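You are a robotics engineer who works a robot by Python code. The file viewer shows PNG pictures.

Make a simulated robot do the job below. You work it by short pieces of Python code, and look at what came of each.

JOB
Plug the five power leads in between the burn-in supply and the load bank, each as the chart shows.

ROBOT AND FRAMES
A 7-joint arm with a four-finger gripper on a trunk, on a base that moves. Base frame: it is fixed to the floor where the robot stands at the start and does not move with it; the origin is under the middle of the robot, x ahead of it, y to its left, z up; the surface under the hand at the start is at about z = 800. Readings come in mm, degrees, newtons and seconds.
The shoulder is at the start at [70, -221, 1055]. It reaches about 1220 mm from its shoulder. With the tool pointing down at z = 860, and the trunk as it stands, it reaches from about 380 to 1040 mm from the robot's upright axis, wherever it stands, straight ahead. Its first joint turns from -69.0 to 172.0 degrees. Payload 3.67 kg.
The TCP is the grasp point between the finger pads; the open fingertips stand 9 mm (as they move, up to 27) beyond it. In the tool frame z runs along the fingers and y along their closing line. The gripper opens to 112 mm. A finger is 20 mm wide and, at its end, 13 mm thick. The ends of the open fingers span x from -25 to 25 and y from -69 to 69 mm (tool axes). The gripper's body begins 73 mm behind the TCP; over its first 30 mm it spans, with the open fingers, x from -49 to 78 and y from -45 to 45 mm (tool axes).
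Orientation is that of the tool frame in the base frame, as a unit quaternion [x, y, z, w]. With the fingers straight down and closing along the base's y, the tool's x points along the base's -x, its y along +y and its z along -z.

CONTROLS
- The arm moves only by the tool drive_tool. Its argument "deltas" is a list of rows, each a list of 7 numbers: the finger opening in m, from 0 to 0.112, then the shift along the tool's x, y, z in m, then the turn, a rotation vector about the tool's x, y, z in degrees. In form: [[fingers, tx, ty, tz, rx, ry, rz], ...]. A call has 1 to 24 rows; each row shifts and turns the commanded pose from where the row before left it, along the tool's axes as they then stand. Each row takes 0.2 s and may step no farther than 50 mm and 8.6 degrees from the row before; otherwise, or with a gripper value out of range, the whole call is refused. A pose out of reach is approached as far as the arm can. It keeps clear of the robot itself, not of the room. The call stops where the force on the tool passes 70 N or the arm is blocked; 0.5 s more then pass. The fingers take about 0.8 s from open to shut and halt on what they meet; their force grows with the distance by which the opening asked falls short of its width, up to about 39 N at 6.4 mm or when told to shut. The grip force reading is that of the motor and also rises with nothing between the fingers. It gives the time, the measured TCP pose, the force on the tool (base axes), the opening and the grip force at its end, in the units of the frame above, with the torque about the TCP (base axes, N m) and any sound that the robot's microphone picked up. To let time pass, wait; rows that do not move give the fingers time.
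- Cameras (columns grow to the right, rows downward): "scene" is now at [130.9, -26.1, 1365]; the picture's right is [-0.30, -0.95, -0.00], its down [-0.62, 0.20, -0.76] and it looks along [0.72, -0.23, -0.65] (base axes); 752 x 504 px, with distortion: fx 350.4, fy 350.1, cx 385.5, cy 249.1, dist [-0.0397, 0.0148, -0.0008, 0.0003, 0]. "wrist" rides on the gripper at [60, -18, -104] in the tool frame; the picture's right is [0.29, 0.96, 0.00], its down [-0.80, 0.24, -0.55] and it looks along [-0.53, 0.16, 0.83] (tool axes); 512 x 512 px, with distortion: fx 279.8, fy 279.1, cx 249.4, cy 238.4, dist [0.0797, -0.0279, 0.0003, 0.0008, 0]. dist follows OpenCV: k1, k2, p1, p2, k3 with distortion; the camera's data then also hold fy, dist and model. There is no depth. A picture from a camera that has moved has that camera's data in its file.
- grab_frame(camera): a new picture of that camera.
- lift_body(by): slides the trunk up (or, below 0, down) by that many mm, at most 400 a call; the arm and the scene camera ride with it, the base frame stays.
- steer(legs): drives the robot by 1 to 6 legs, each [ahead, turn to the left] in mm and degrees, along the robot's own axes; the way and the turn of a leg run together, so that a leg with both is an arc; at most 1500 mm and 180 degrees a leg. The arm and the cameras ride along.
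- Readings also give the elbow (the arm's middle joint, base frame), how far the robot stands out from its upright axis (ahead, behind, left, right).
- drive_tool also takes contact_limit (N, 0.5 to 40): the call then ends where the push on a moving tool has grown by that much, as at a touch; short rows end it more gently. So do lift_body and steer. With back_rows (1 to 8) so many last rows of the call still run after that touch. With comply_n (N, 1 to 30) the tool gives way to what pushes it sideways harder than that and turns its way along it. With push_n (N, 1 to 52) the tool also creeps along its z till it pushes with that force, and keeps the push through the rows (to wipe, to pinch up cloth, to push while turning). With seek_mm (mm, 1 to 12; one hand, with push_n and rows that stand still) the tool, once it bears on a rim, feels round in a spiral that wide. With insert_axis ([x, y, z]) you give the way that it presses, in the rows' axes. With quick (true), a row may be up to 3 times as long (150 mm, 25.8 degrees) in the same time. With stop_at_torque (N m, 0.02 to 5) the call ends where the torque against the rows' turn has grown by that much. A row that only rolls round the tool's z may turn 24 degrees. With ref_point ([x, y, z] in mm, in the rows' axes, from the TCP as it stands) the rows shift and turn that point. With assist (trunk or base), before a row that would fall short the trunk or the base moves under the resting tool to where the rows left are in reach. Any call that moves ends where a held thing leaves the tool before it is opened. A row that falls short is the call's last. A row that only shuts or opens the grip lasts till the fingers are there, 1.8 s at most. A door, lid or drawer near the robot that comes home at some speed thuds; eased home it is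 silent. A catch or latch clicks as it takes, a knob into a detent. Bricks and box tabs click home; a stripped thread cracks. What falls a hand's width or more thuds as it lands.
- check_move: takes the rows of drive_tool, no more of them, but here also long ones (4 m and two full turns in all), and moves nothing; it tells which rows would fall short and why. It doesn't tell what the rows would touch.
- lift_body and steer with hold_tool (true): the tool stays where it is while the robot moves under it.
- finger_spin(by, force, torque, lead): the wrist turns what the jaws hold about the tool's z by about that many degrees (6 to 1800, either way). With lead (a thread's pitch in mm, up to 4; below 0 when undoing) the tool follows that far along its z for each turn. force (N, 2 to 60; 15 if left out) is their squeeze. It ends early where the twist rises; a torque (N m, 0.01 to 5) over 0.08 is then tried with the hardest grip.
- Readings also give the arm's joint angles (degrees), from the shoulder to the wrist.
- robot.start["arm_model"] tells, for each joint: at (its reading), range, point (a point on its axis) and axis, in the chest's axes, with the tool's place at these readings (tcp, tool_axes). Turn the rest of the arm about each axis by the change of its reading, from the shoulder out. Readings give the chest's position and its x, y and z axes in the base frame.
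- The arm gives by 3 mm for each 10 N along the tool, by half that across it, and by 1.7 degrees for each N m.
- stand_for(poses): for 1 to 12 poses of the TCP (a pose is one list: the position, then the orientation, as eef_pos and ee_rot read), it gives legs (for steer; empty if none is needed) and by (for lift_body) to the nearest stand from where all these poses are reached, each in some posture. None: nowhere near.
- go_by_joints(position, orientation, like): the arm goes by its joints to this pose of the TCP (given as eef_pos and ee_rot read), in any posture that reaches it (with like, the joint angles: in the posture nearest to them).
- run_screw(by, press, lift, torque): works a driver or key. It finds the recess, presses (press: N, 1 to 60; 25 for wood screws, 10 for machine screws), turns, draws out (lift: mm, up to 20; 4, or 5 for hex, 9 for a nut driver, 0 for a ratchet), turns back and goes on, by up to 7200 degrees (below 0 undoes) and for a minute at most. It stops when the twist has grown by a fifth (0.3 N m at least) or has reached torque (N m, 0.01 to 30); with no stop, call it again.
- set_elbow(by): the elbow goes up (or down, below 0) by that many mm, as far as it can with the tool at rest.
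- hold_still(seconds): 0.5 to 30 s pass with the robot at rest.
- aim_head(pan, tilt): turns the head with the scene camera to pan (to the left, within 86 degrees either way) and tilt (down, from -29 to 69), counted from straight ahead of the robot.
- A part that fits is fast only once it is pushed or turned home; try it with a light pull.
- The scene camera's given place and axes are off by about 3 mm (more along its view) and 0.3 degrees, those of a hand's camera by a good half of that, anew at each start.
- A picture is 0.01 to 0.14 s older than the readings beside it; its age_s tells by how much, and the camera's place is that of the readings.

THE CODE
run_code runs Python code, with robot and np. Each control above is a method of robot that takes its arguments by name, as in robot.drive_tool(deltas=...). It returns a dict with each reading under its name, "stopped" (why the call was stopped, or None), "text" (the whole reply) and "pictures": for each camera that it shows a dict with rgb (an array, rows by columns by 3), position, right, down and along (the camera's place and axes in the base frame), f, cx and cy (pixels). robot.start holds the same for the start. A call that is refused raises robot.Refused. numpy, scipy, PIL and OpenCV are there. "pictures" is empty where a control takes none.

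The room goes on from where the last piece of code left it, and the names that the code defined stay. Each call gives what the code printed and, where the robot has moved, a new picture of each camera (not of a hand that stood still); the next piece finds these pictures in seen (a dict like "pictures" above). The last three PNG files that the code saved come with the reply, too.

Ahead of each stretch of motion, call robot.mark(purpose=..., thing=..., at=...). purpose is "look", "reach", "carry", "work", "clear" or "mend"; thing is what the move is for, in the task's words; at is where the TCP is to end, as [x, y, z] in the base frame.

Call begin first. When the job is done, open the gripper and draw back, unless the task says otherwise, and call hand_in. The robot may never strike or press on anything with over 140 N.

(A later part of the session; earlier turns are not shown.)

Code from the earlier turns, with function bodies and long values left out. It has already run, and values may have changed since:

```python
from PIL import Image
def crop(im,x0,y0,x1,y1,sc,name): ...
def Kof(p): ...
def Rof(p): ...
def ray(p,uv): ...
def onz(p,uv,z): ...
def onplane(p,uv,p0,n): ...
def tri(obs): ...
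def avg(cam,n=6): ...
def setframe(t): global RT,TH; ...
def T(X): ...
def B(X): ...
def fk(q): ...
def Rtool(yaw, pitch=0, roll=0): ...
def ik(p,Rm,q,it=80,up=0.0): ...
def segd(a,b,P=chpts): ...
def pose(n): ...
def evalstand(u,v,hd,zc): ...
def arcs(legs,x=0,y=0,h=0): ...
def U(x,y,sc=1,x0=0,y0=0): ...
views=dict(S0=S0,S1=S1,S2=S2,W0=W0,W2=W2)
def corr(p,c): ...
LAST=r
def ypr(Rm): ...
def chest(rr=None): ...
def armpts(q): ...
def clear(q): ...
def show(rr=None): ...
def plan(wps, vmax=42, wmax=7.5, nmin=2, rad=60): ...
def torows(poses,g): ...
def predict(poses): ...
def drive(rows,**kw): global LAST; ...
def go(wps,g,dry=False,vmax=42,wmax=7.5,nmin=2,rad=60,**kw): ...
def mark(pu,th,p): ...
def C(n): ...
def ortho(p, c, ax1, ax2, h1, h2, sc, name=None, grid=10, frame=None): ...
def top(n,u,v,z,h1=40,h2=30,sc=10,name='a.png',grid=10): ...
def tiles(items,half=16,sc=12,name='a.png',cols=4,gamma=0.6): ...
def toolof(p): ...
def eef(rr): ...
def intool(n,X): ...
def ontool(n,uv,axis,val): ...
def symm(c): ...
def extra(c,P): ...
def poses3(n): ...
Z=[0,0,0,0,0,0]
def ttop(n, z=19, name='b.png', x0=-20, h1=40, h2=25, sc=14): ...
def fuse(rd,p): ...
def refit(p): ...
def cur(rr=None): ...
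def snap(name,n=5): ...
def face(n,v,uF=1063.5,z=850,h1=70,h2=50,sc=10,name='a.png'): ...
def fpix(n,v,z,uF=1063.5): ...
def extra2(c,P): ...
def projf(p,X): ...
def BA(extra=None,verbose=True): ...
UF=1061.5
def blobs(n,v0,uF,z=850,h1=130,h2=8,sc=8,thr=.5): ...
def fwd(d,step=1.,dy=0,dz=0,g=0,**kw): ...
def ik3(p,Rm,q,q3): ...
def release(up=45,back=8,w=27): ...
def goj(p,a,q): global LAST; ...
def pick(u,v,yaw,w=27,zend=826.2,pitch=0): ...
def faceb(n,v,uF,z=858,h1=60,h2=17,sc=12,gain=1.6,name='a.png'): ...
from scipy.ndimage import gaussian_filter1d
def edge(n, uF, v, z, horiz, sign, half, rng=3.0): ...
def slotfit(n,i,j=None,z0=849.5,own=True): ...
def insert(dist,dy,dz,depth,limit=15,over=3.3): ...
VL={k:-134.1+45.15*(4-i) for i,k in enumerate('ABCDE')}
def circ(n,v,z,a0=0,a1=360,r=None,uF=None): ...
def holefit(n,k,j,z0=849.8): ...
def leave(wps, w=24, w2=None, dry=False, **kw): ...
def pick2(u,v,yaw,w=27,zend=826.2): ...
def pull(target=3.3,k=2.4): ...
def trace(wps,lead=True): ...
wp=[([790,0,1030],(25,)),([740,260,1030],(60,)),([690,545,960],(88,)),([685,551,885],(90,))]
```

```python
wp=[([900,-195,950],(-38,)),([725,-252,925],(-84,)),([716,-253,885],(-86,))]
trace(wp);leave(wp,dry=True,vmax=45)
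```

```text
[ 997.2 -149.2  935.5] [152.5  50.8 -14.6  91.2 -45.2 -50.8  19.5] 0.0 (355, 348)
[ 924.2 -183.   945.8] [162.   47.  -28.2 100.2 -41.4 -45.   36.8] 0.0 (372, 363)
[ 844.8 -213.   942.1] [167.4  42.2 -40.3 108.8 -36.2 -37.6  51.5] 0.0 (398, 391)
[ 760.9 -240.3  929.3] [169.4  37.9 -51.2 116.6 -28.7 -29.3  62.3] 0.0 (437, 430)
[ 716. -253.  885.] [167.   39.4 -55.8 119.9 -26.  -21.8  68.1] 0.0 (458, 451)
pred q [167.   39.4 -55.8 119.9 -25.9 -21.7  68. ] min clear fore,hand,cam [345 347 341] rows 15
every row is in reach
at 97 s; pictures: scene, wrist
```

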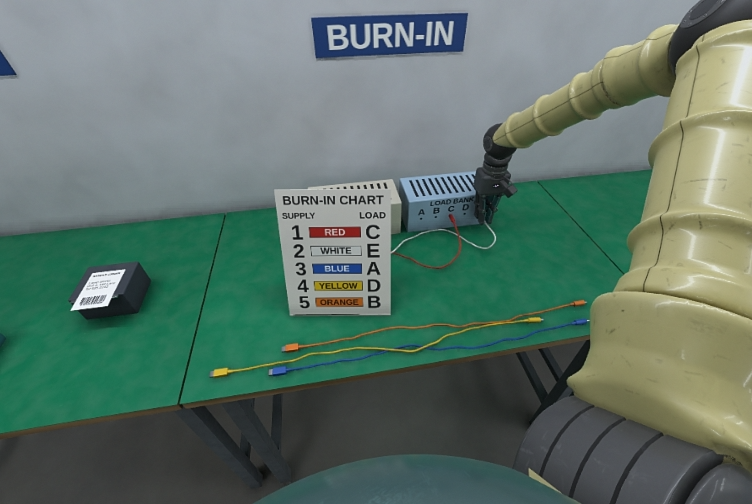

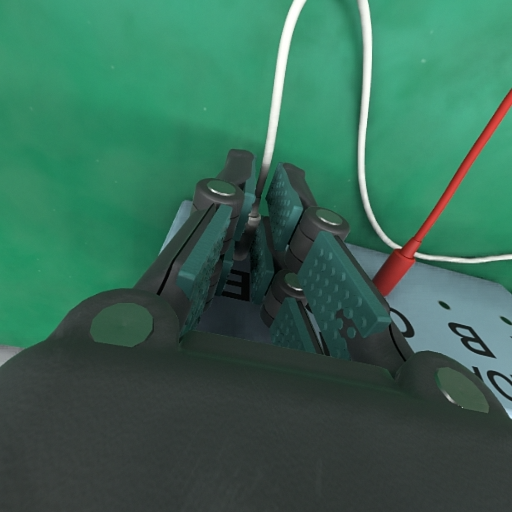

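```python
mark('reach','orange lead, barrel plug',[716,-253,827])
leave(wp,vmax=45);print(LAST['chest axes'])
W30=snap('W30');top('W30',717,-265,806.5,35,18,12)
```

```text
t 102.2 p [ 713.8 -252.6  885.1] ypr [-86.    0.2  -0.3] F [1.1 0.2 0.3] M [0.0, 0.0, -0.01] w 24.1 gf 0.1 stop None
   q [160.8, 36.4, -55.8, 119.8, -7.4, -20.2, 51.5] chest z 1174.4 clear (459, 450) {"joints allow a turn about the tool's z of": [190.0, -240.0]}
[[0.9999, -0.0149, 0.0], [0.0149, 0.9999, 0.0008], [0.0, -0.0008, 1.0]]
at 102 s; pictures: scene, wrist, a.png
```

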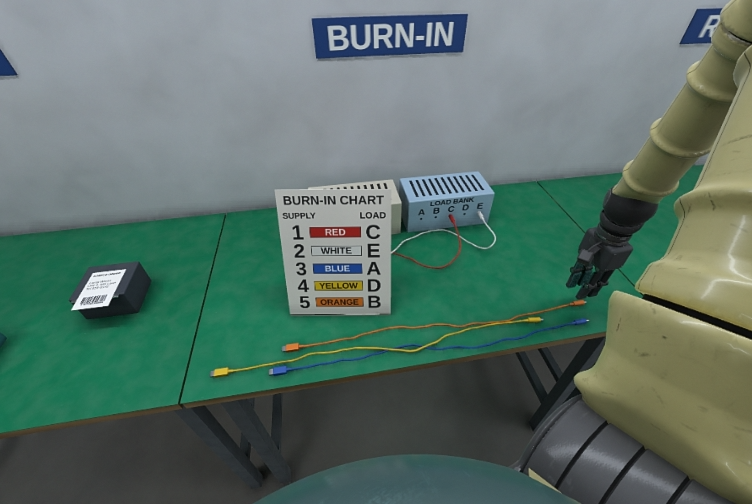

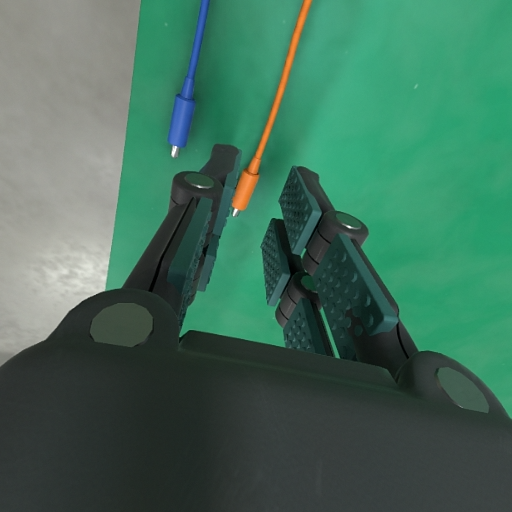

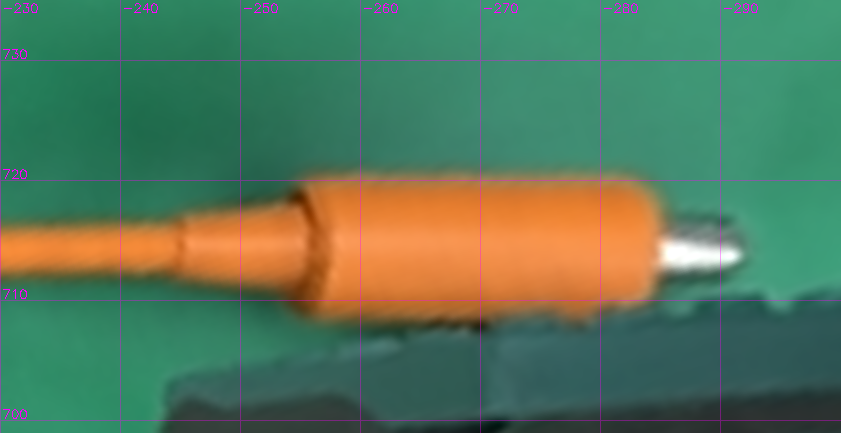

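```python
def pick(u,v,yaw,w=27,zend=825.8):
    ps=plan([([u,v,848],(yaw,)),([u,v,831],(yaw,))],vmax=10,rad=12)+[(np.array([u,v,z]),Rtool(yaw)) for z in np.linspace(831,zend,6)[1:]]
    drive(torows(ps,w),contact_limit=3)
    p=cur()[0]
    if p[2]>829.3 or np.hypot(p[0]-u,p[1]-v)>2.8: print('off');return False
    drive([[0.0]+Z]*2);return True
def show(rr=None):
    rr=rr or LAST;p,Rm=cur(rr)
    print('t',rr['time'],'p',p,'ypr',ypr(Rm),'F',T(rr['contact_force']),'w',rr['grip_width'],'stop',(rr['stopped'] or '')[:70],'heard',rr.get('heard'),'q',np.round(rr['joint angles']).astype(int),'clear',clear(rr['joint angles']),'lean',rr['chest axes'][1][2])
    known={'stopped','text','pictures','time','eef_pos','ee_rot','contact_force','ft_torque','grip_width','gripper_force','joint angles','elbow','trunk travel left (down, up)','robot x, y, heading','stands out','chest position','chest axes','head pan, tilt','mean force','heard'}
    ex={k:v for k,v in rr.items() if k not in known and not k.startswith(('joints allow','stopped in'))}
    if ex:print('  ',ex)
mark('reach','orange lead, barrel plug',[714.3,-251.8,827])
ok=pick(714.3,-251.8,-89.6,w=24)
W31=snap('W31');ttop('W31',z=21.7,h2=12,sc=12)
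```

```text
t 106.1 p [ 714.1 -250.6  827.5] ypr [-89.9   0.   -0.1] F [0.2 0.1 2.2] w 24.1 stop stopped in row 13: the force on the tool changed by as much as was ask heard None q [155  41 -53 119  -5 -15  54] clear (453, 449) lean 0.0006
t 107.6 p [ 714.  -250.1  829.4] ypr [-89.9   0.   -0.1] F [ 0.1 -0.5  0.3] w 12.1 stop  heard None q [155  41 -53 119  -5 -15  54] clear (453, 448) lean 0.0007
at 108 s; pictures: scene, wrist, b.png
```

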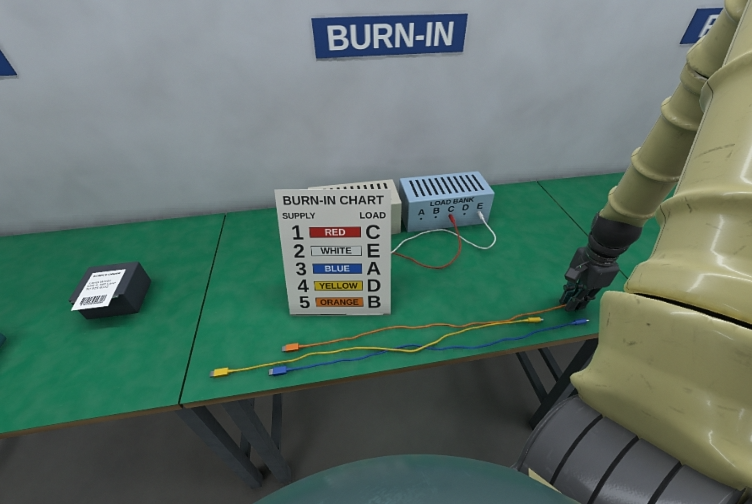

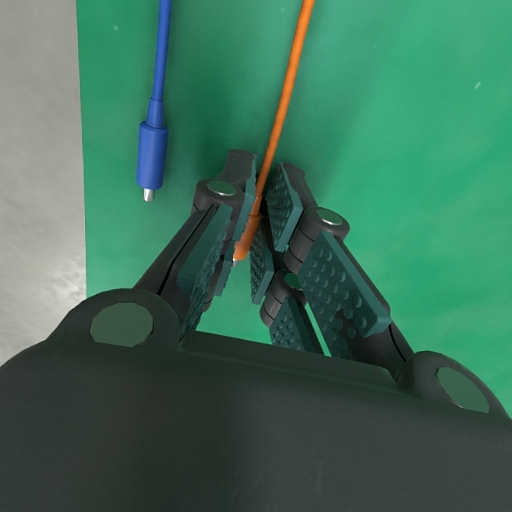

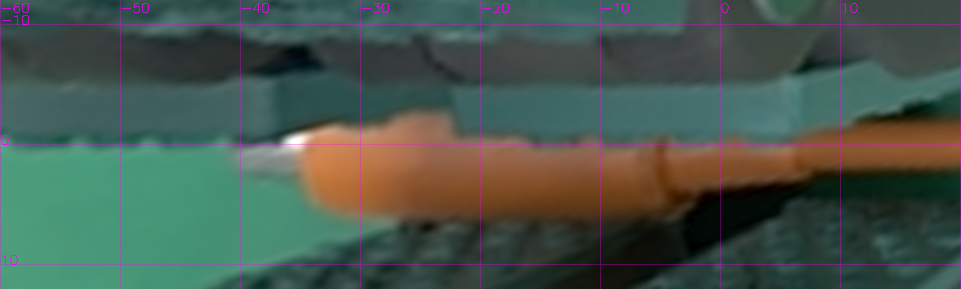

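```python
def speck(n,uv,h=5):
    x,y=map(int,uv);a=views[n]['rgb'][y-h:y+h+1,x-h:x+h+1].astype(float).sum(2);a=a-np.median(a);a=np.clip(a-a.max()*.3,0,None);yy,xx=np.mgrid[-h:h+1,-h:h+1];return x+(a*xx).sum()/a.sum(),y+(a*yy).sum()/a.sum()
def tedge(n,v0,h=20):
    im=ortho(C(n),[633,v0,800.7],[1,0,0],[0,1,0],10,h,10).astype(float);pr=(im[...,0]).mean(0);g=-gaussian_filter1d(pr,4,order=1);w=np.clip(g-g.max()*.4,0,None);return 623+w@np.arange(len(w))/w.sum()/10
for n,uv in (('W30',(415,87)),('W31',(477,85))):
    X=T(onz(C(n),speck(n,uv),800.7));e=tedge(n,-230);print(n,X,e,X[0]-e,T(C(n)['position'])[2]-800.7)
```

```text
W30 [ 785.9 -176.2  800.7] 630.9026690991757 154.9987788549463 189.6811011032638
W31 [ 786.2 -174.8  800.7] 631.1076346319708 155.0536963393928 133.75602744479863
at 108 s; pictures: none, as the robot has not moved
```

```python
mark('carry','orange lead, barrel plug to load B',[1030,VL['B'],872])
wp=[([722,-240,895],(-86,)),([880,-70,925],(-35,)),([980,VL['B']-1,890],(-3,)),([1014,VL['B']-.3,872.2],(0,))]
go(wp,0,vmax=36,rad=45)
W32=snap('W32');rel=holefit('W32','B','D')
ims=[]
for n in ('W20','W26','W31','W32'):
    ttop(n,z=21.7,x0=-16,h1=36,h2=6,sc=18);ims.append(np.array(Image.open('b.png')))
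Image.fromarray(np.vstack(ims)).save('b.png')
```

```text
t 111.3 p [1013.4    1.3  868.8] ypr [ 0.2 -0.2 -0.3] F [-0.1  0.4 -0.2] w 12.1 stop  heard None q [136  36  -9  94 -31 -37  14] clear (216, 222) lean 0.0006
W32 k 1.0041 [  0.58 849.73   3.29] [-89.35 849.86   3.29] hole [1061.95    0.66  849.26] rel [ 48.6   -0.61 -19.55]
at 111 s; pictures: scene, wrist, b.png
```

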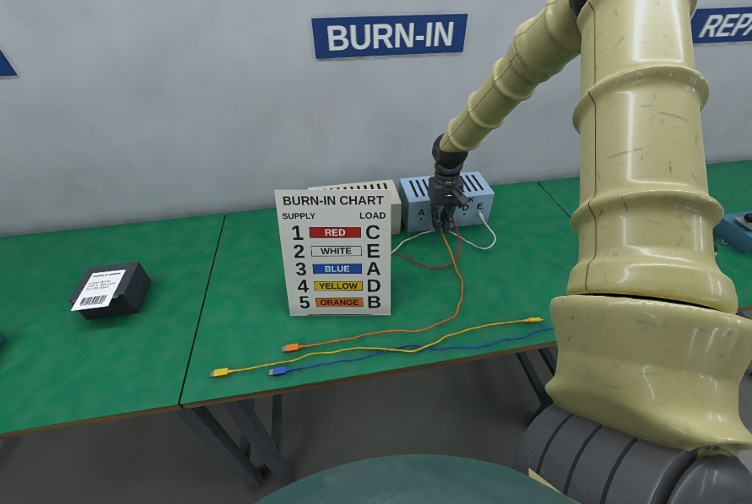

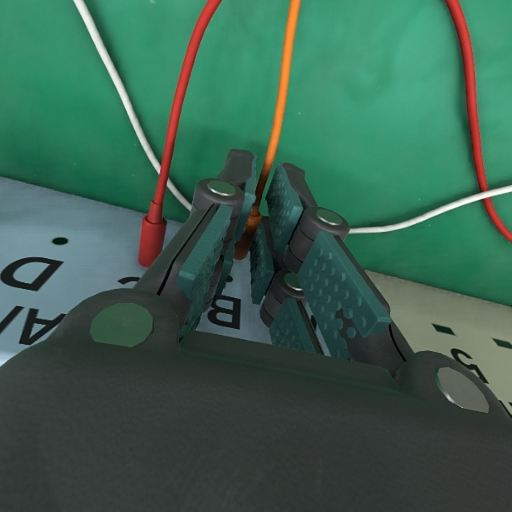

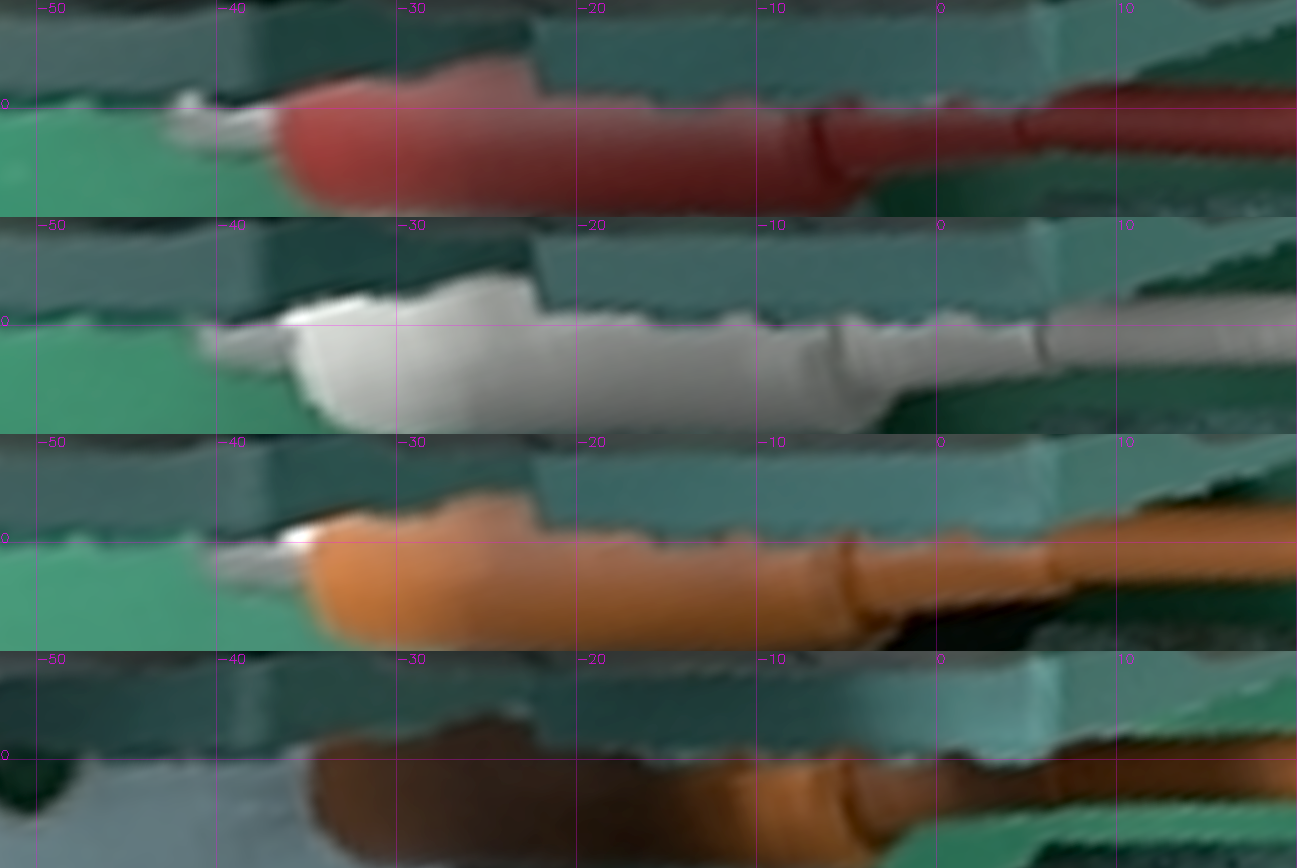

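```python
def closein(fit,tipx,zrel,gap=3.2):
    rel=fit();p,Rm=cur();tip=Rm@[-tipx,0,zrel];e=rel-tip
    d=np.array([e[0]-.6-gap,e[1],e[2]]);d[0]=max(d[0],0)
    drive([[0]+list(map(float,Rm.T@d/3000))+[0,0,0]]*3)
def finish(fit,tipx,zrel,depth,what,k=2.8,over=4.6):
    rel=fit();p,Rm=cur();e=rel-Rm@[-tipx,0,zrel];print('err',e)
    if abs(e[1])>2 or abs(e[2])>2.2 or not 1.5<e[0]<8: print('unexpected');return
    mark('work',what,p+[e[0]+depth,e[1],e[2]])
    insert(e[0]-.6,e[1]*.85,e[2]*.75,depth,over=over)
    if LAST.get('heard')=='snap':
        mark('work','light pull: '+what,cur()[0]);pull(3.2,k)
def hf(k,j):
    def f(): n='W%d'%(100+len(views));snap(n);return holefit(n,k,j)
    return f
closein(hf('B','D'),39.8,21.9)
finish(hf('B','D'),39.8,21.9,8.7,'orange lead, barrel plug into load B')
W33=snap('W33');ttop('W33',z=21.7,h2=12,sc=12)
```

```text
W140 k 1.0042 [  0.58 849.73   3.29] [-89.35 849.86   3.29] hole [1061.97    0.66  849.25] rel [ 48.61  -0.61 -19.56]
t 112.2 p [1018.7   -0.   872.4] ypr [ 0.1 -0.2 -0.3] F [-0.   0.1 -0.2] w 12.1 stop  heard None q [136  36  -9  94 -30 -38  13] clear (220, 227) lean 0.0008
W141 k 1.0012 [  0.9  848.72   3.3 ] [-89.29 849.04   3.3 ] hole [1061.63    0.92  848.66] rel [ 42.96   0.95 -23.72]
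err [ 3.1  1.  -1.9]
t 115.7 p [1030.9    1.1  871.9] ypr [-0.   0.3 -0.4] F [-8.3 -0.7 -0.1] w 12.1 stop  heard snap q [135  36  -8  91 -30 -40  13] clear (223, 233) lean 0.0006
t 116.8 p [1030.2    0.5  871.3] ypr [-0.  -0.2 -0.3] F [-0.1 -2.3 -0.8] w 12.1 stop  heard None q [135  36  -8  92 -30 -39  13] clear (223, 232) lean 0.001
pull [-0.1 -2.5 -0.7]
at 117 s; pictures: scene, wrist, b.png
```

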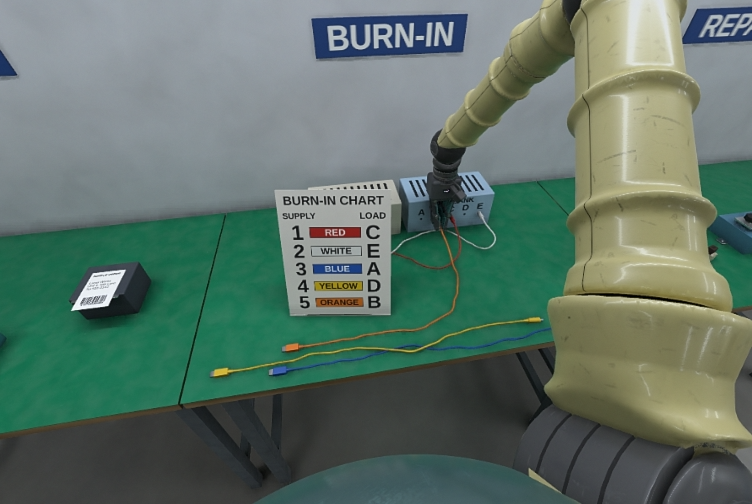

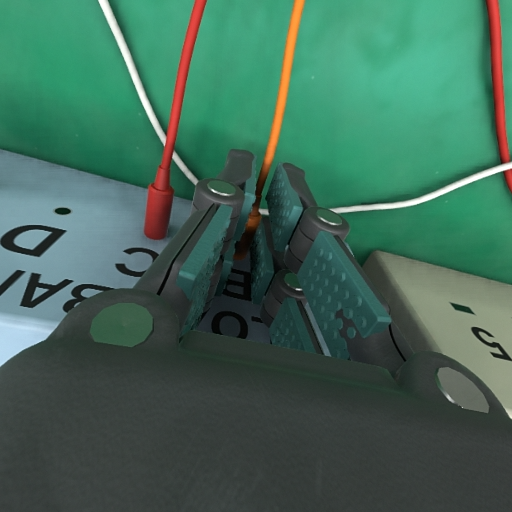

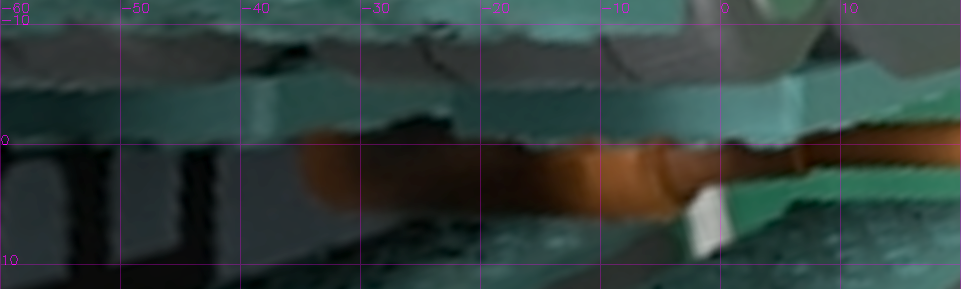

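```python
drive([[0,.0012,-.0004,0,0,0,0]]+[[0]+Z]*2);f=T(LAST['mean force']);print(f)
wp=[([780,50,1010),(28,)),([728,270,1010),(60,)),([690,545,950),(88,)),([686,552,885),(90,))]
leave(wp,dry=True,vmax=47)
if f[0]>1.8:
    mark('reach','yellow lead, USB plug',[686,552,827])
    leave(wp,vmax=47,w2=28)
    W34=snap('W34');top('W34',686,562,808.5,35,18,12)
```

```text
Traceback (most recent call last):
  File "code57", line 3
    wp=[([780,50,1010),(28,)),([728,270,1010),(60,)),([690,545,950),(88,)),([686,552,885),(90,))]
                     ^
SyntaxError: closing parenthesis ')' does not match opening parenthesis '['
at 117 s; pictures: none, as the robot has not moved
```

```python
drive([[0,.0012,-.0004,0,0,0,0]]+[[0]+Z]*2);f=T(LAST['mean force']);print(f)
wp=[([780,50,1010],(28,)),([728,270,1010],(60,)),([690,545,950],(88,)),([686,552,885],(90,))]
leave(wp,dry=True,vmax=47)
if f[0]>1.8:
    mark('reach','yellow lead, USB plug',[686,552,827])
    leave(wp,vmax=47,w2=28)
    W34=snap('W34');top('W34',686,562,808.5,35,18,12)
```

```text
t 117.5 p [1030.6    0.3  871.4] ypr [ 0.1 -0.1 -0.3] F [ 4.3 -0.2 -4. ] w 12.1 stop  heard None q [135  36  -8  92 -30 -39  13] clear (223, 233) lean 0.0012
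[ 4.1 -0.9 -2.7]
pred q [134.   -1.8  31.  116.4 -45.9 -29.4  -2.8] min clear fore,hand,cam [187  91 163] rows 21
every row is in reach
t 124.1 p [684.1 553.1 886.2] ypr [89.8  0.  -0.2] F [-0.  -0.7 -0.4] w 28.2 stop  heard None q [135  -2  31 117 -45 -29  -3] clear (264, 195) lean 0.0002
at 124 s; pictures: scene, wrist, a.png
```

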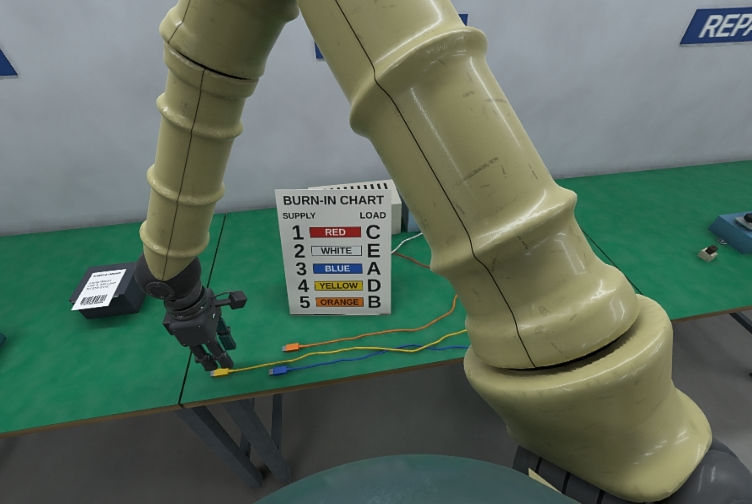

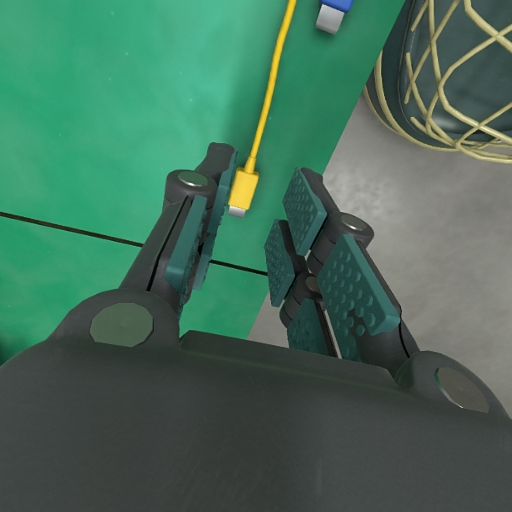

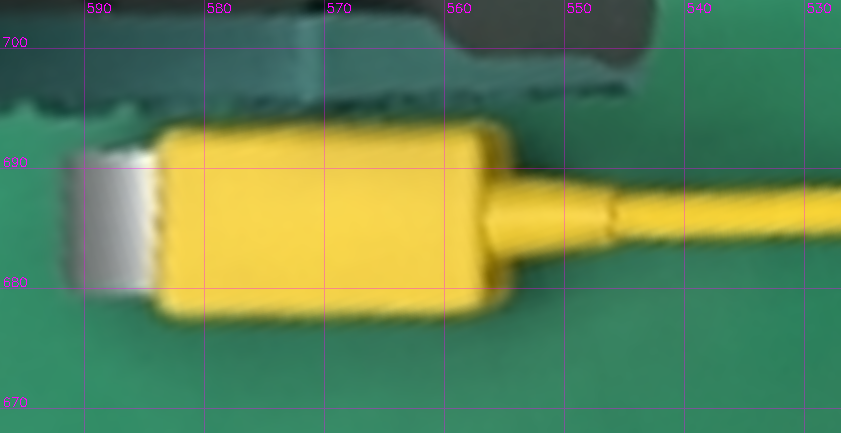

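```python
mark('reach','yellow lead, USB plug',[685.9,552.5,827])
ok=pick(685.9,552.5,91,w=28)
W35=snap('W35');ttop('W35',z=20.5,h2=12,sc=12)
wp=[([687,535,890],(90,)),([696,420,1060],(80,)),([715,200,1130],(50,)),([810,70,1100],(20,))]
trace(wp,False);go(wp,0,dry=True,vmax=38,rad=80)
```

```text
t 127.8 p [685.7 552.8 827.6] ypr [90.7  0.   0.3] F [ 0.1 -0.3  1.6] w 28.2 stop stopped in row 12: the force on the tool changed by as much as was ask heard None q [129  -5  28 115 -47 -24  -2] clear (242, 178) lean 0.0002
t 128.6 p [685.9 552.6 827.8] ypr [91.3  0.   0.4] F [-0.6  1.6  1.2] w 15.9 stop  heard None q [129  -5  28 115 -48 -24  -3] clear (242, 178) lean 0.0002
[688.2 519.9 910.5] [137.3   1.3  29.7 119.7 -45.  -29.7  -4.1] 0.0 (252, 179)
[ 693.5  452.5 1011.9] [148.2  11.4  29.4 125.2 -41.1 -38.   -5.8] 0.0 (269, 185)
[ 701.6  355.2 1080.6] [159.7  20.5  22.4 130.  -38.5 -44.4  -4.2] 0.0 (295, 186)
[ 712.4  239.3 1116.8] [169.1  36.9  15.7 132.9 -47.9 -56.5   9.2] 0.0 (305, 171)
[ 764.   132.9 1114.5] [169.6  64.4  19.6 128.7 -65.3 -80.4  30.5] 0.0 (278, 123)
[ 810.   70. 1100.] [169.5  74.7  20.2 123.1 -72.4 -89.4  38.7] 0.0 (267, 126)
pred q [169.7  74.6  19.9 123.1 -72.3 -89.2  38.7] min clear fore,hand,cam [244 118 166] rows 19
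every row is in reach
at 129 s; pictures: scene, wrist, b.png
```

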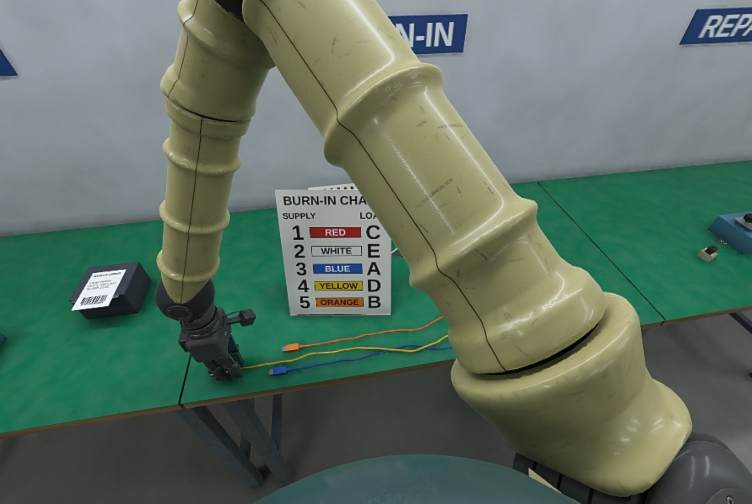

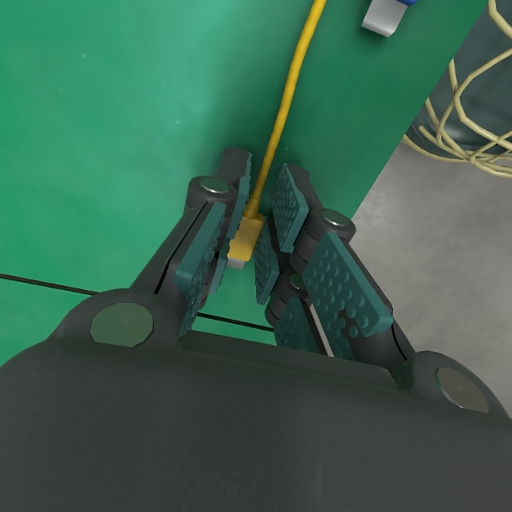

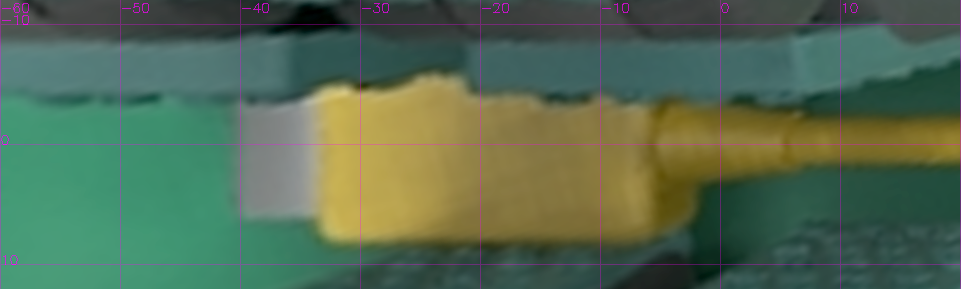

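```python
wp=[([687,535,890],(90,)),([698,420,1020],(80,)),([722,200,1040],(50,)),([815,65,1030],(22,)),([930,65,985],(10,))]
trace(wp,False);go(wp,0,dry=True,vmax=40,rad=70)
mark('carry','yellow lead, USB plug to supply 4',[1030,190,872.4])
go(wp,0,vmax=40,rad=70)
```

```text
[688.7 517.4 907.7] [137.2   1.2  29.4 119.9 -45.1 -29.3  -3.9] 0.0 (249, 176)
[696.4 436.9 996.4] [147.9  11.3  27.1 126.4 -42.1 -35.6  -4.8] 0.0 (256, 174)
[ 708.5  323.9 1028.7] [157.3  19.   16.2 132.5 -41.4 -36.8  -1.5] 0.0 (250, 157)
[ 727.7  205.9 1037.7] [165.4  24.5   1.  134.8 -42.  -37.4   1.6] 0.0 (230, 124)
[ 789.3  103.5 1032.5] [166.8  28.1 -11.8 128.1 -39.9 -38.8   5.4] 0.0 (203, 99)
[892.7  65.  999.6] [156.8  30.3 -12.5 114.2 -35.  -39.9  11. ] 0.0 (177, 113)
[930.  65. 985.] [152.2  30.7 -10.8 108.9 -33.2 -40.6  12.7] 0.0 (174, 124)
pred q [152.2  30.7 -10.8 108.9 -33.1 -40.6  12.7] min clear fore,hand,cam [174  96 140] rows 20
every row is in reach
t 133.2 p [930.1  64.4 982.6] ypr [ 9.7 -0.2 -0. ] F [0.6 0.  0.2] w 15.9 stop  heard None q [152  30 -11 109 -33 -40  13] clear (173, 124) lean 0.0005
at 133 s; pictures: scene, wrist
```

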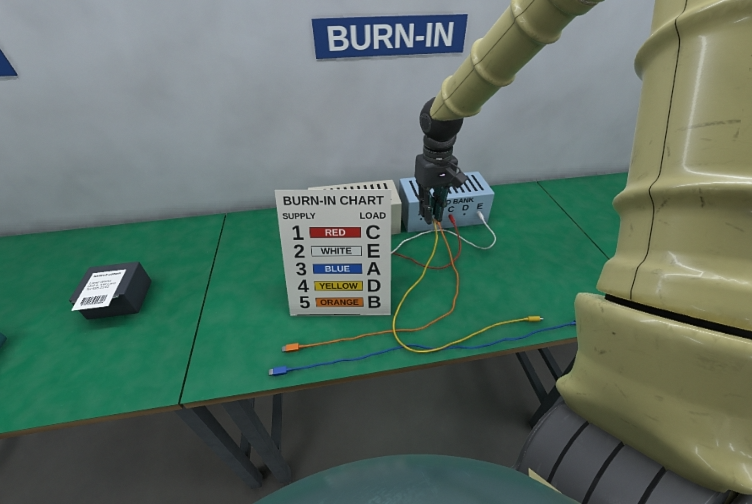

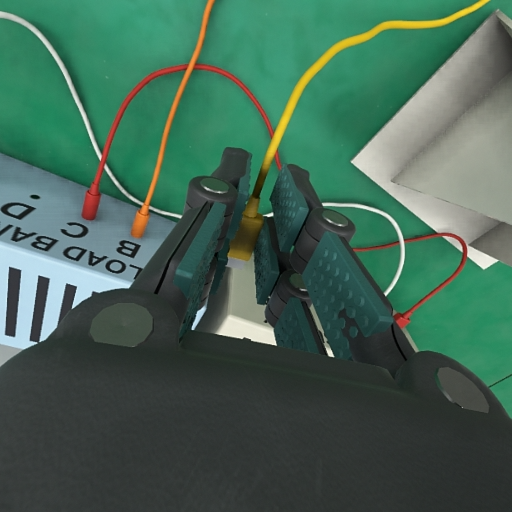

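```python
wp=[([995,135,935],(4,)),([1006,189,895],(0,)),([1014.5,190,873],(0,))]
go(wp,0,dry=True,vmax=30,rad=40)
go(wp,0,vmax=30,rad=40)
W36=snap('W36');faceb('W36',165,UF,h1=40);ttop('W36',z=20.5,h2=12,sc=12);slotfit('W36',4,5)
```

```text
pred q [130.8  22.6  -0.1  94.7 -24.9 -36.4  24.5] min clear fore,hand,cam [120 116  89] rows 9
every row is in reach
t 135.6 p [1013.4  190.3  874.6] ypr [0.2 0.1 0.4] F [ 0.1 -0.3 -0.4] w 15.9 stop  heard None q [131  23   0  95 -24 -36  24] clear (120, 133) lean 0.0005
W36 k 1.0092 [852.96 847.26 853.18 847.31 197.73 139.47] slot [1062.51  191.18  848.96] rel [ 49.09   0.91 -25.63] tool [-49.12   0.55  25.58]
at 136 s; pictures: scene, wrist, a.png, b.png
```

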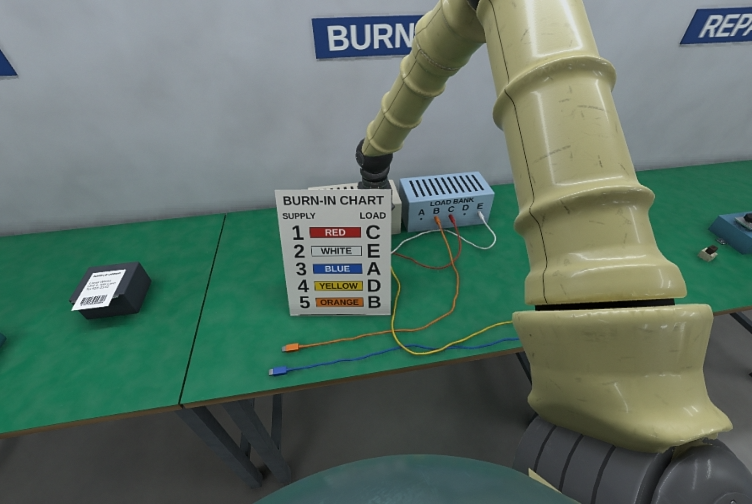

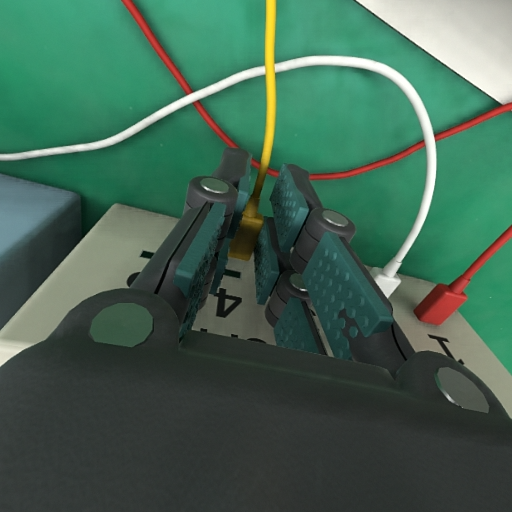

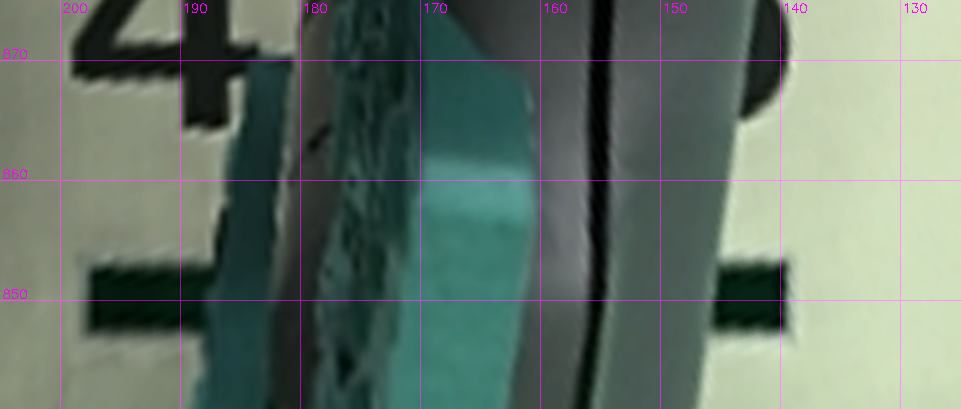

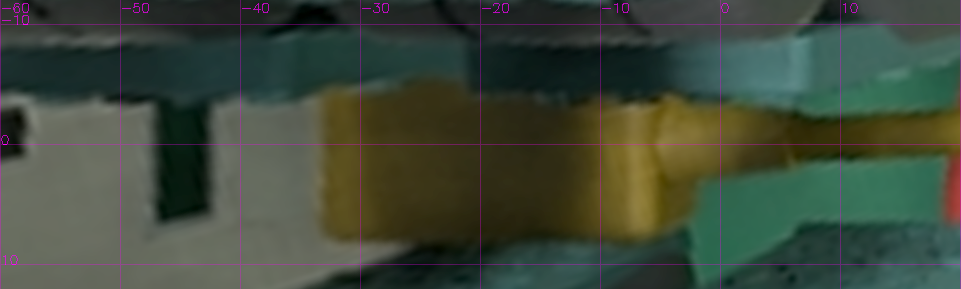

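```python
def sf(i,j):
    def f(): n='W%d'%(100+len(views));snap(n);return slotfit(n,i,j)
    return f
def pull(target=3.2,k=2.8):
    F=T(LAST['contact_force'])[0];d=(target-F)/k
    drive([[0,d/3000,0,0,0,0,0]]*3+[[0]+Z]*2);f=T(LAST['mean force']);print('pull',f)
    if f[0]<1.8:
        drive([[0,(3.2-f[0])/3400,0,0,0,0,0]]+[[0]+Z]*2);f=T(LAST['mean force']);print('pull',f)
    return f[0]
closein(sf(4,5),40.4,23.7,gap=4.8)
finish(sf(4,5),40.4,23.7,8.6,'yellow lead, USB plug into supply 4',over=4.2)
W37=snap('W37');ttop('W37',z=20.5,h2=12,sc=12)
```

```text
W146 k 1.0091 [852.96 847.26 853.17 847.31 197.74 139.47] slot [1062.5   191.18  848.97] rel [ 49.08   0.91 -25.62] tool [-49.11   0.56  25.57]
t 136.5 p [1016.5  191.3  872.4] ypr [0.2 0.1 0.3] F [0.2 0.2 0.3] w 15.9 stop  heard None q [131  23   0  95 -24 -36  24] clear (121, 136) lean 0.0005
W147 k 1.0049 [852.02 846.44 852.21 846.39 197.67 139.16] slot [1062.02  190.98  848.62] rel [ 45.5   -0.3  -23.79] tool [-45.54  -0.63  23.71]
err [ 5.1 -0.6 -0. ]
t 139.9 p [1029.   189.8  873.5] ypr [0.2 0.7 0.3] F [-14.2   0.2  -1.5] w 15.9 stop  heard snap q [130  23   1  92 -24 -39  23] clear (132, 152) lean 0.0001
t 141.0 p [1028.9  189.9  873. ] ypr [0.2 0.1 0.2] F [ 1.5  1.7 -1.9] w 15.9 stop  heard None q [130  23   0  92 -24 -38  23] clear (131, 150) lean 0.0006
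pull [ 1.5  1.2 -2. ]
t 141.7 p [1028.8  190.1  872.9] ypr [ 0.1 -0.1  0.3] F [ 4.1  1.6 -1.6] w 15.9 stop  heard None q [130  23   0  93 -24 -37  23] clear (130, 149) lean 0.0007
pull [ 4.4  0.6 -1.2]
at 142 s; pictures: scene, wrist, b.png
```

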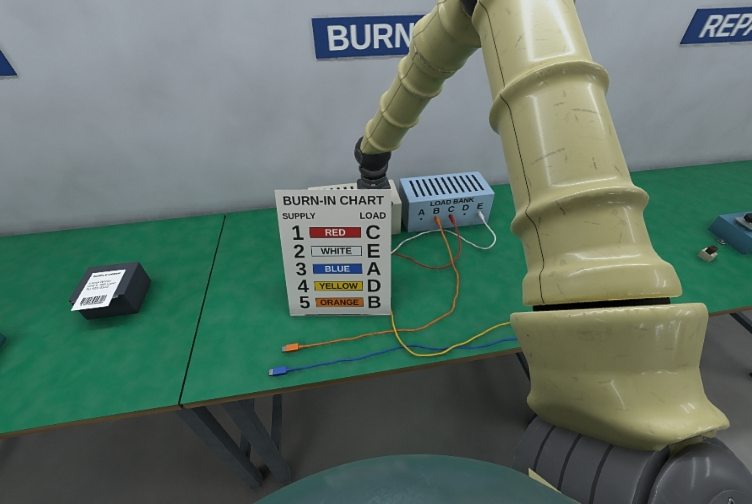

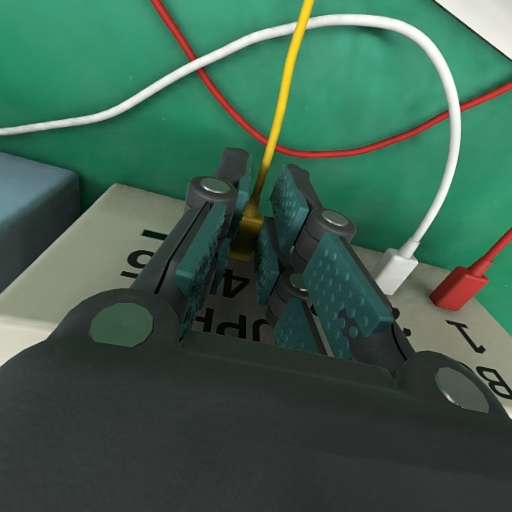

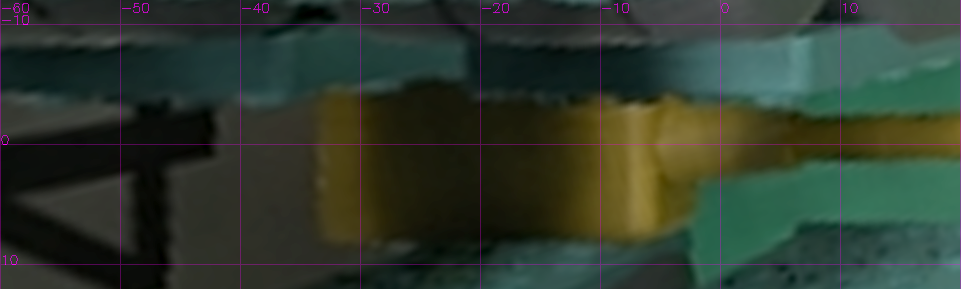

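```python
wp=[([990,70,950],(-15,)),([705,-116,935],(-88,)),([692,-120,885],(-92,))]
trace(wp);leave(wp,w=27,dry=True,vmax=45)
mark('reach','yellow lead, barrel plug',[692,-120,827])
leave(wp,w=27,w2=24,vmax=45)
W38=snap('W38');top('W38',688,-130,806.5,40,35,10)
```

```text
[1014.4  151.8  938.7] [137.9  23.9  -3.7  96.2 -23.2 -40.7  25.1] 0.0 (158, 141)
[957.7  50.7 948. ] [145.7  26.1 -14.8 104.8 -20.5 -36.2  34.1] 0.0 (173, 150)
[873.7  -5.9 943.9] [151.5  24.3 -25.1 115.8 -14.9 -28.8  45.8] 0.0 (199, 182)
[789.2 -61.1 939.4] [156.   23.3 -35.5 125.   -8.8 -22.5  54.7] 0.0 (264, 249)
[ 705.4 -114.6  922. ] [159.   24.9 -46.1 132.   -2.9 -15.9  61.5] 0.0 (342, 320)
[ 692. -120.  885.] [156.   28.2 -46.2 132.7  -1.7 -10.9  62.9] 0.0 (348, 327)
pred q [156.   28.2 -46.2 132.7  -1.7 -10.9  62.9] min clear fore,hand,cam [138 141  92] rows 17
every row is in reach
t 146.8 p [ 689.3 -119.2  886.6] ypr [-92.   -0.1  -0.1] F [ 0.7 -1.3 -1.3] w 23.8 stop  heard None q [156  28 -46 133   1 -11  60] clear (349, 328) lean 0.0
at 147 s; pictures: scene, wrist, a.png
```

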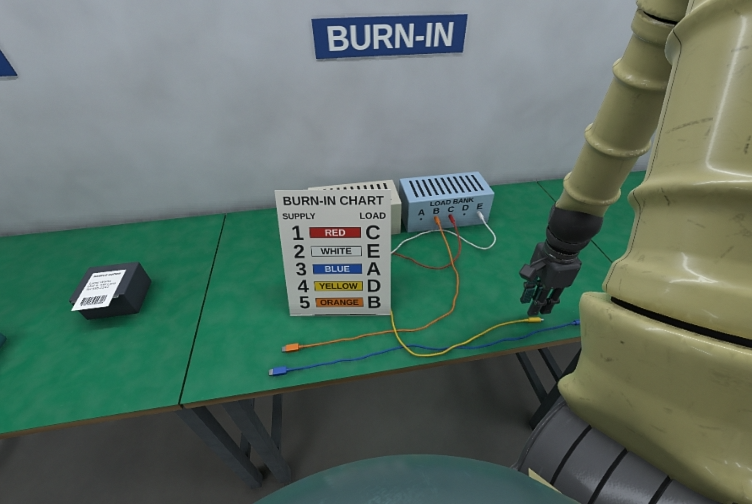

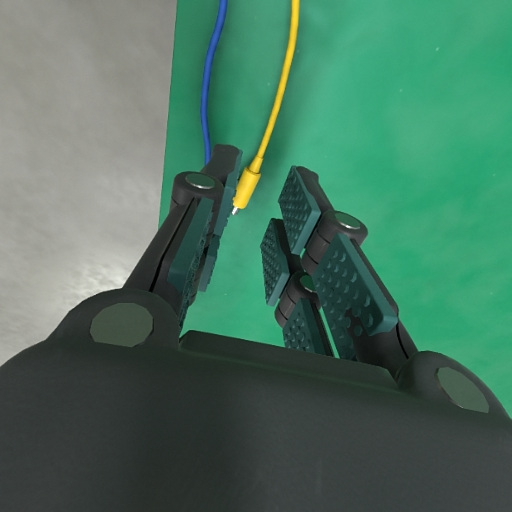

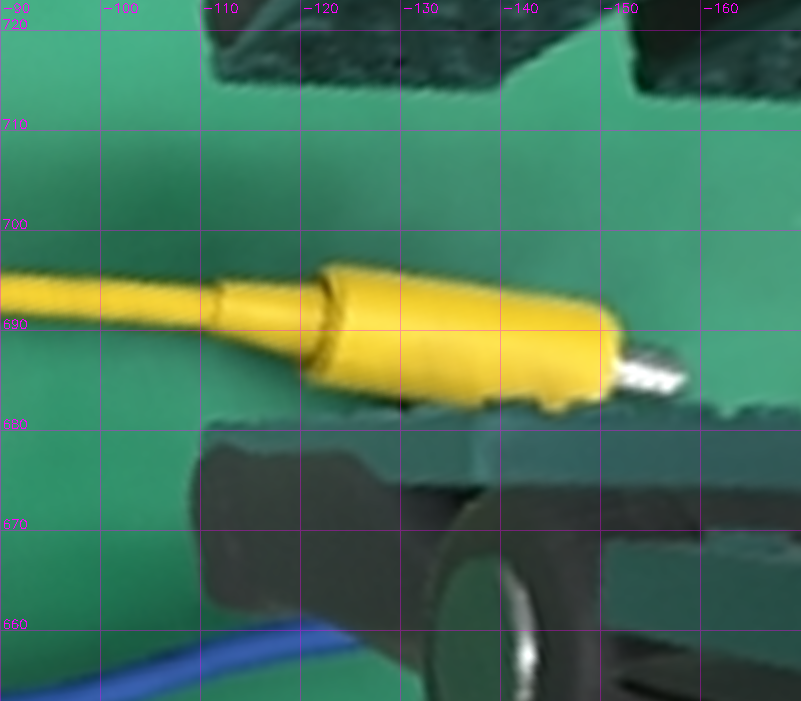

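```python
mark('reach','yellow lead, barrel plug',[692,-119,827])
ok=pick(692.0,-119,-98.1,w=20.5)
W39=snap('W39')
def cmpb(ns):
    ims=[]
    for n in ns:
        ttop(n,z=21.7,x0=-16,h1=36,h2=7,sc=18);ims.append(np.array(Image.open('b.png')))
    Image.fromarray(np.vstack(ims)).save('b.png')
cmpb(['W39'])
```

```text
t 150.8 p [ 693.4 -121.3  828. ] ypr [-98.2   0.    0.1] F [0.2 0.6 0.5] w 20.8 stop stopped in row 13: the force on the tool changed by as much as was ask heard None q [149  33 -43 131   5  -5  63] clear (342, 326) lean 0.0005
t 151.8 p [ 693.4 -121.1  827.8] ypr [-98.2   0.1   0. ] F [ 0.4  0.6 -1.1] w 12.2 stop  heard None q [149  33 -43 131   5  -5  63] clear (342, 326) lean 0.0007
at 152 s; pictures: scene, wrist, b.png
```

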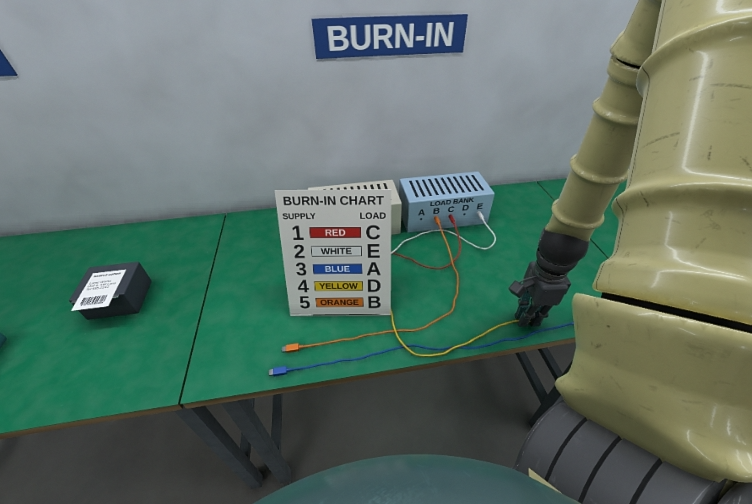

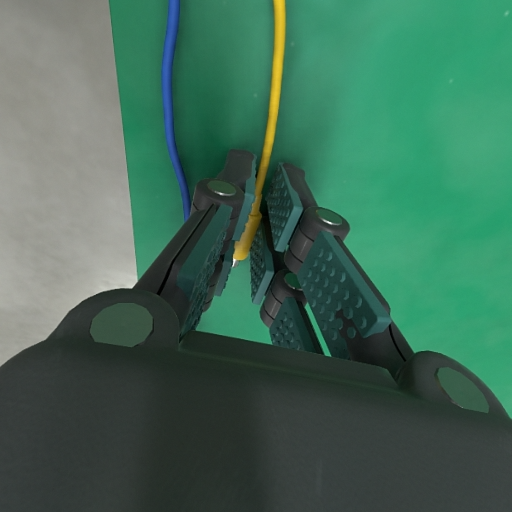

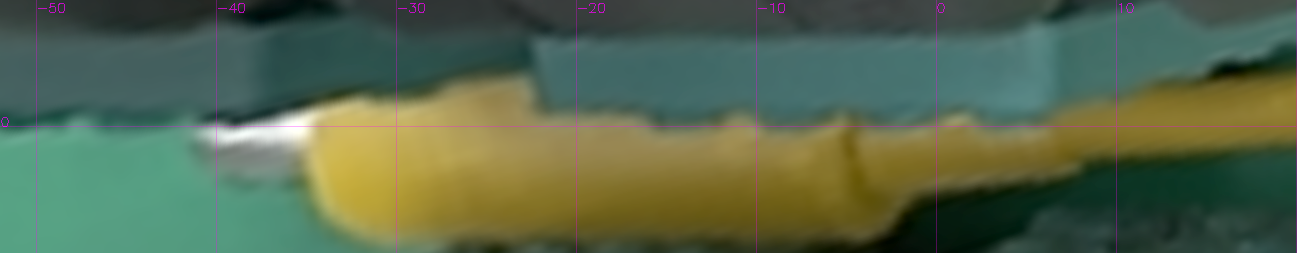

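```python
mark('carry','yellow lead, barrel plug to load D',[1030,VL['D'],871.5])
wp=[([705,-115,900],(-93,)),([860,-90,935],(-40,)),([985,VL['D'],905],(-3,)),([1012,VL['D']-.3,872],(0,))]
go(wp,0,dry=True,vmax=36,rad=45)
go(wp,0,vmax=36,rad=45)
W40=snap('W40');rel=holefit('W40','D','A');cmpb(['W32','W40'])
```

```text
pred q [139.2  41.9 -13.7  91.2 -31.6 -40.    7. ] min clear fore,hand,cam [274 267 252] rows 17
every row is in reach
t 156.3 p [1010.6  -87.   870.4] ypr [-0.2 -0.2 -0.1] F [ 1.  -0.4 -0.1] w 11.6 stop  heard None q [139  42 -14  92 -31 -39   7] clear (291, 297) lean 0.0007
W40 k 0.9999 [-89.37 849.03   3.42] [ 46.1  849.25   3.42] hole [1061.49  -89.37  849.12] rel [ 50.92  -2.37 -21.32]
at 156 s; pictures: scene, wrist, b.png
```

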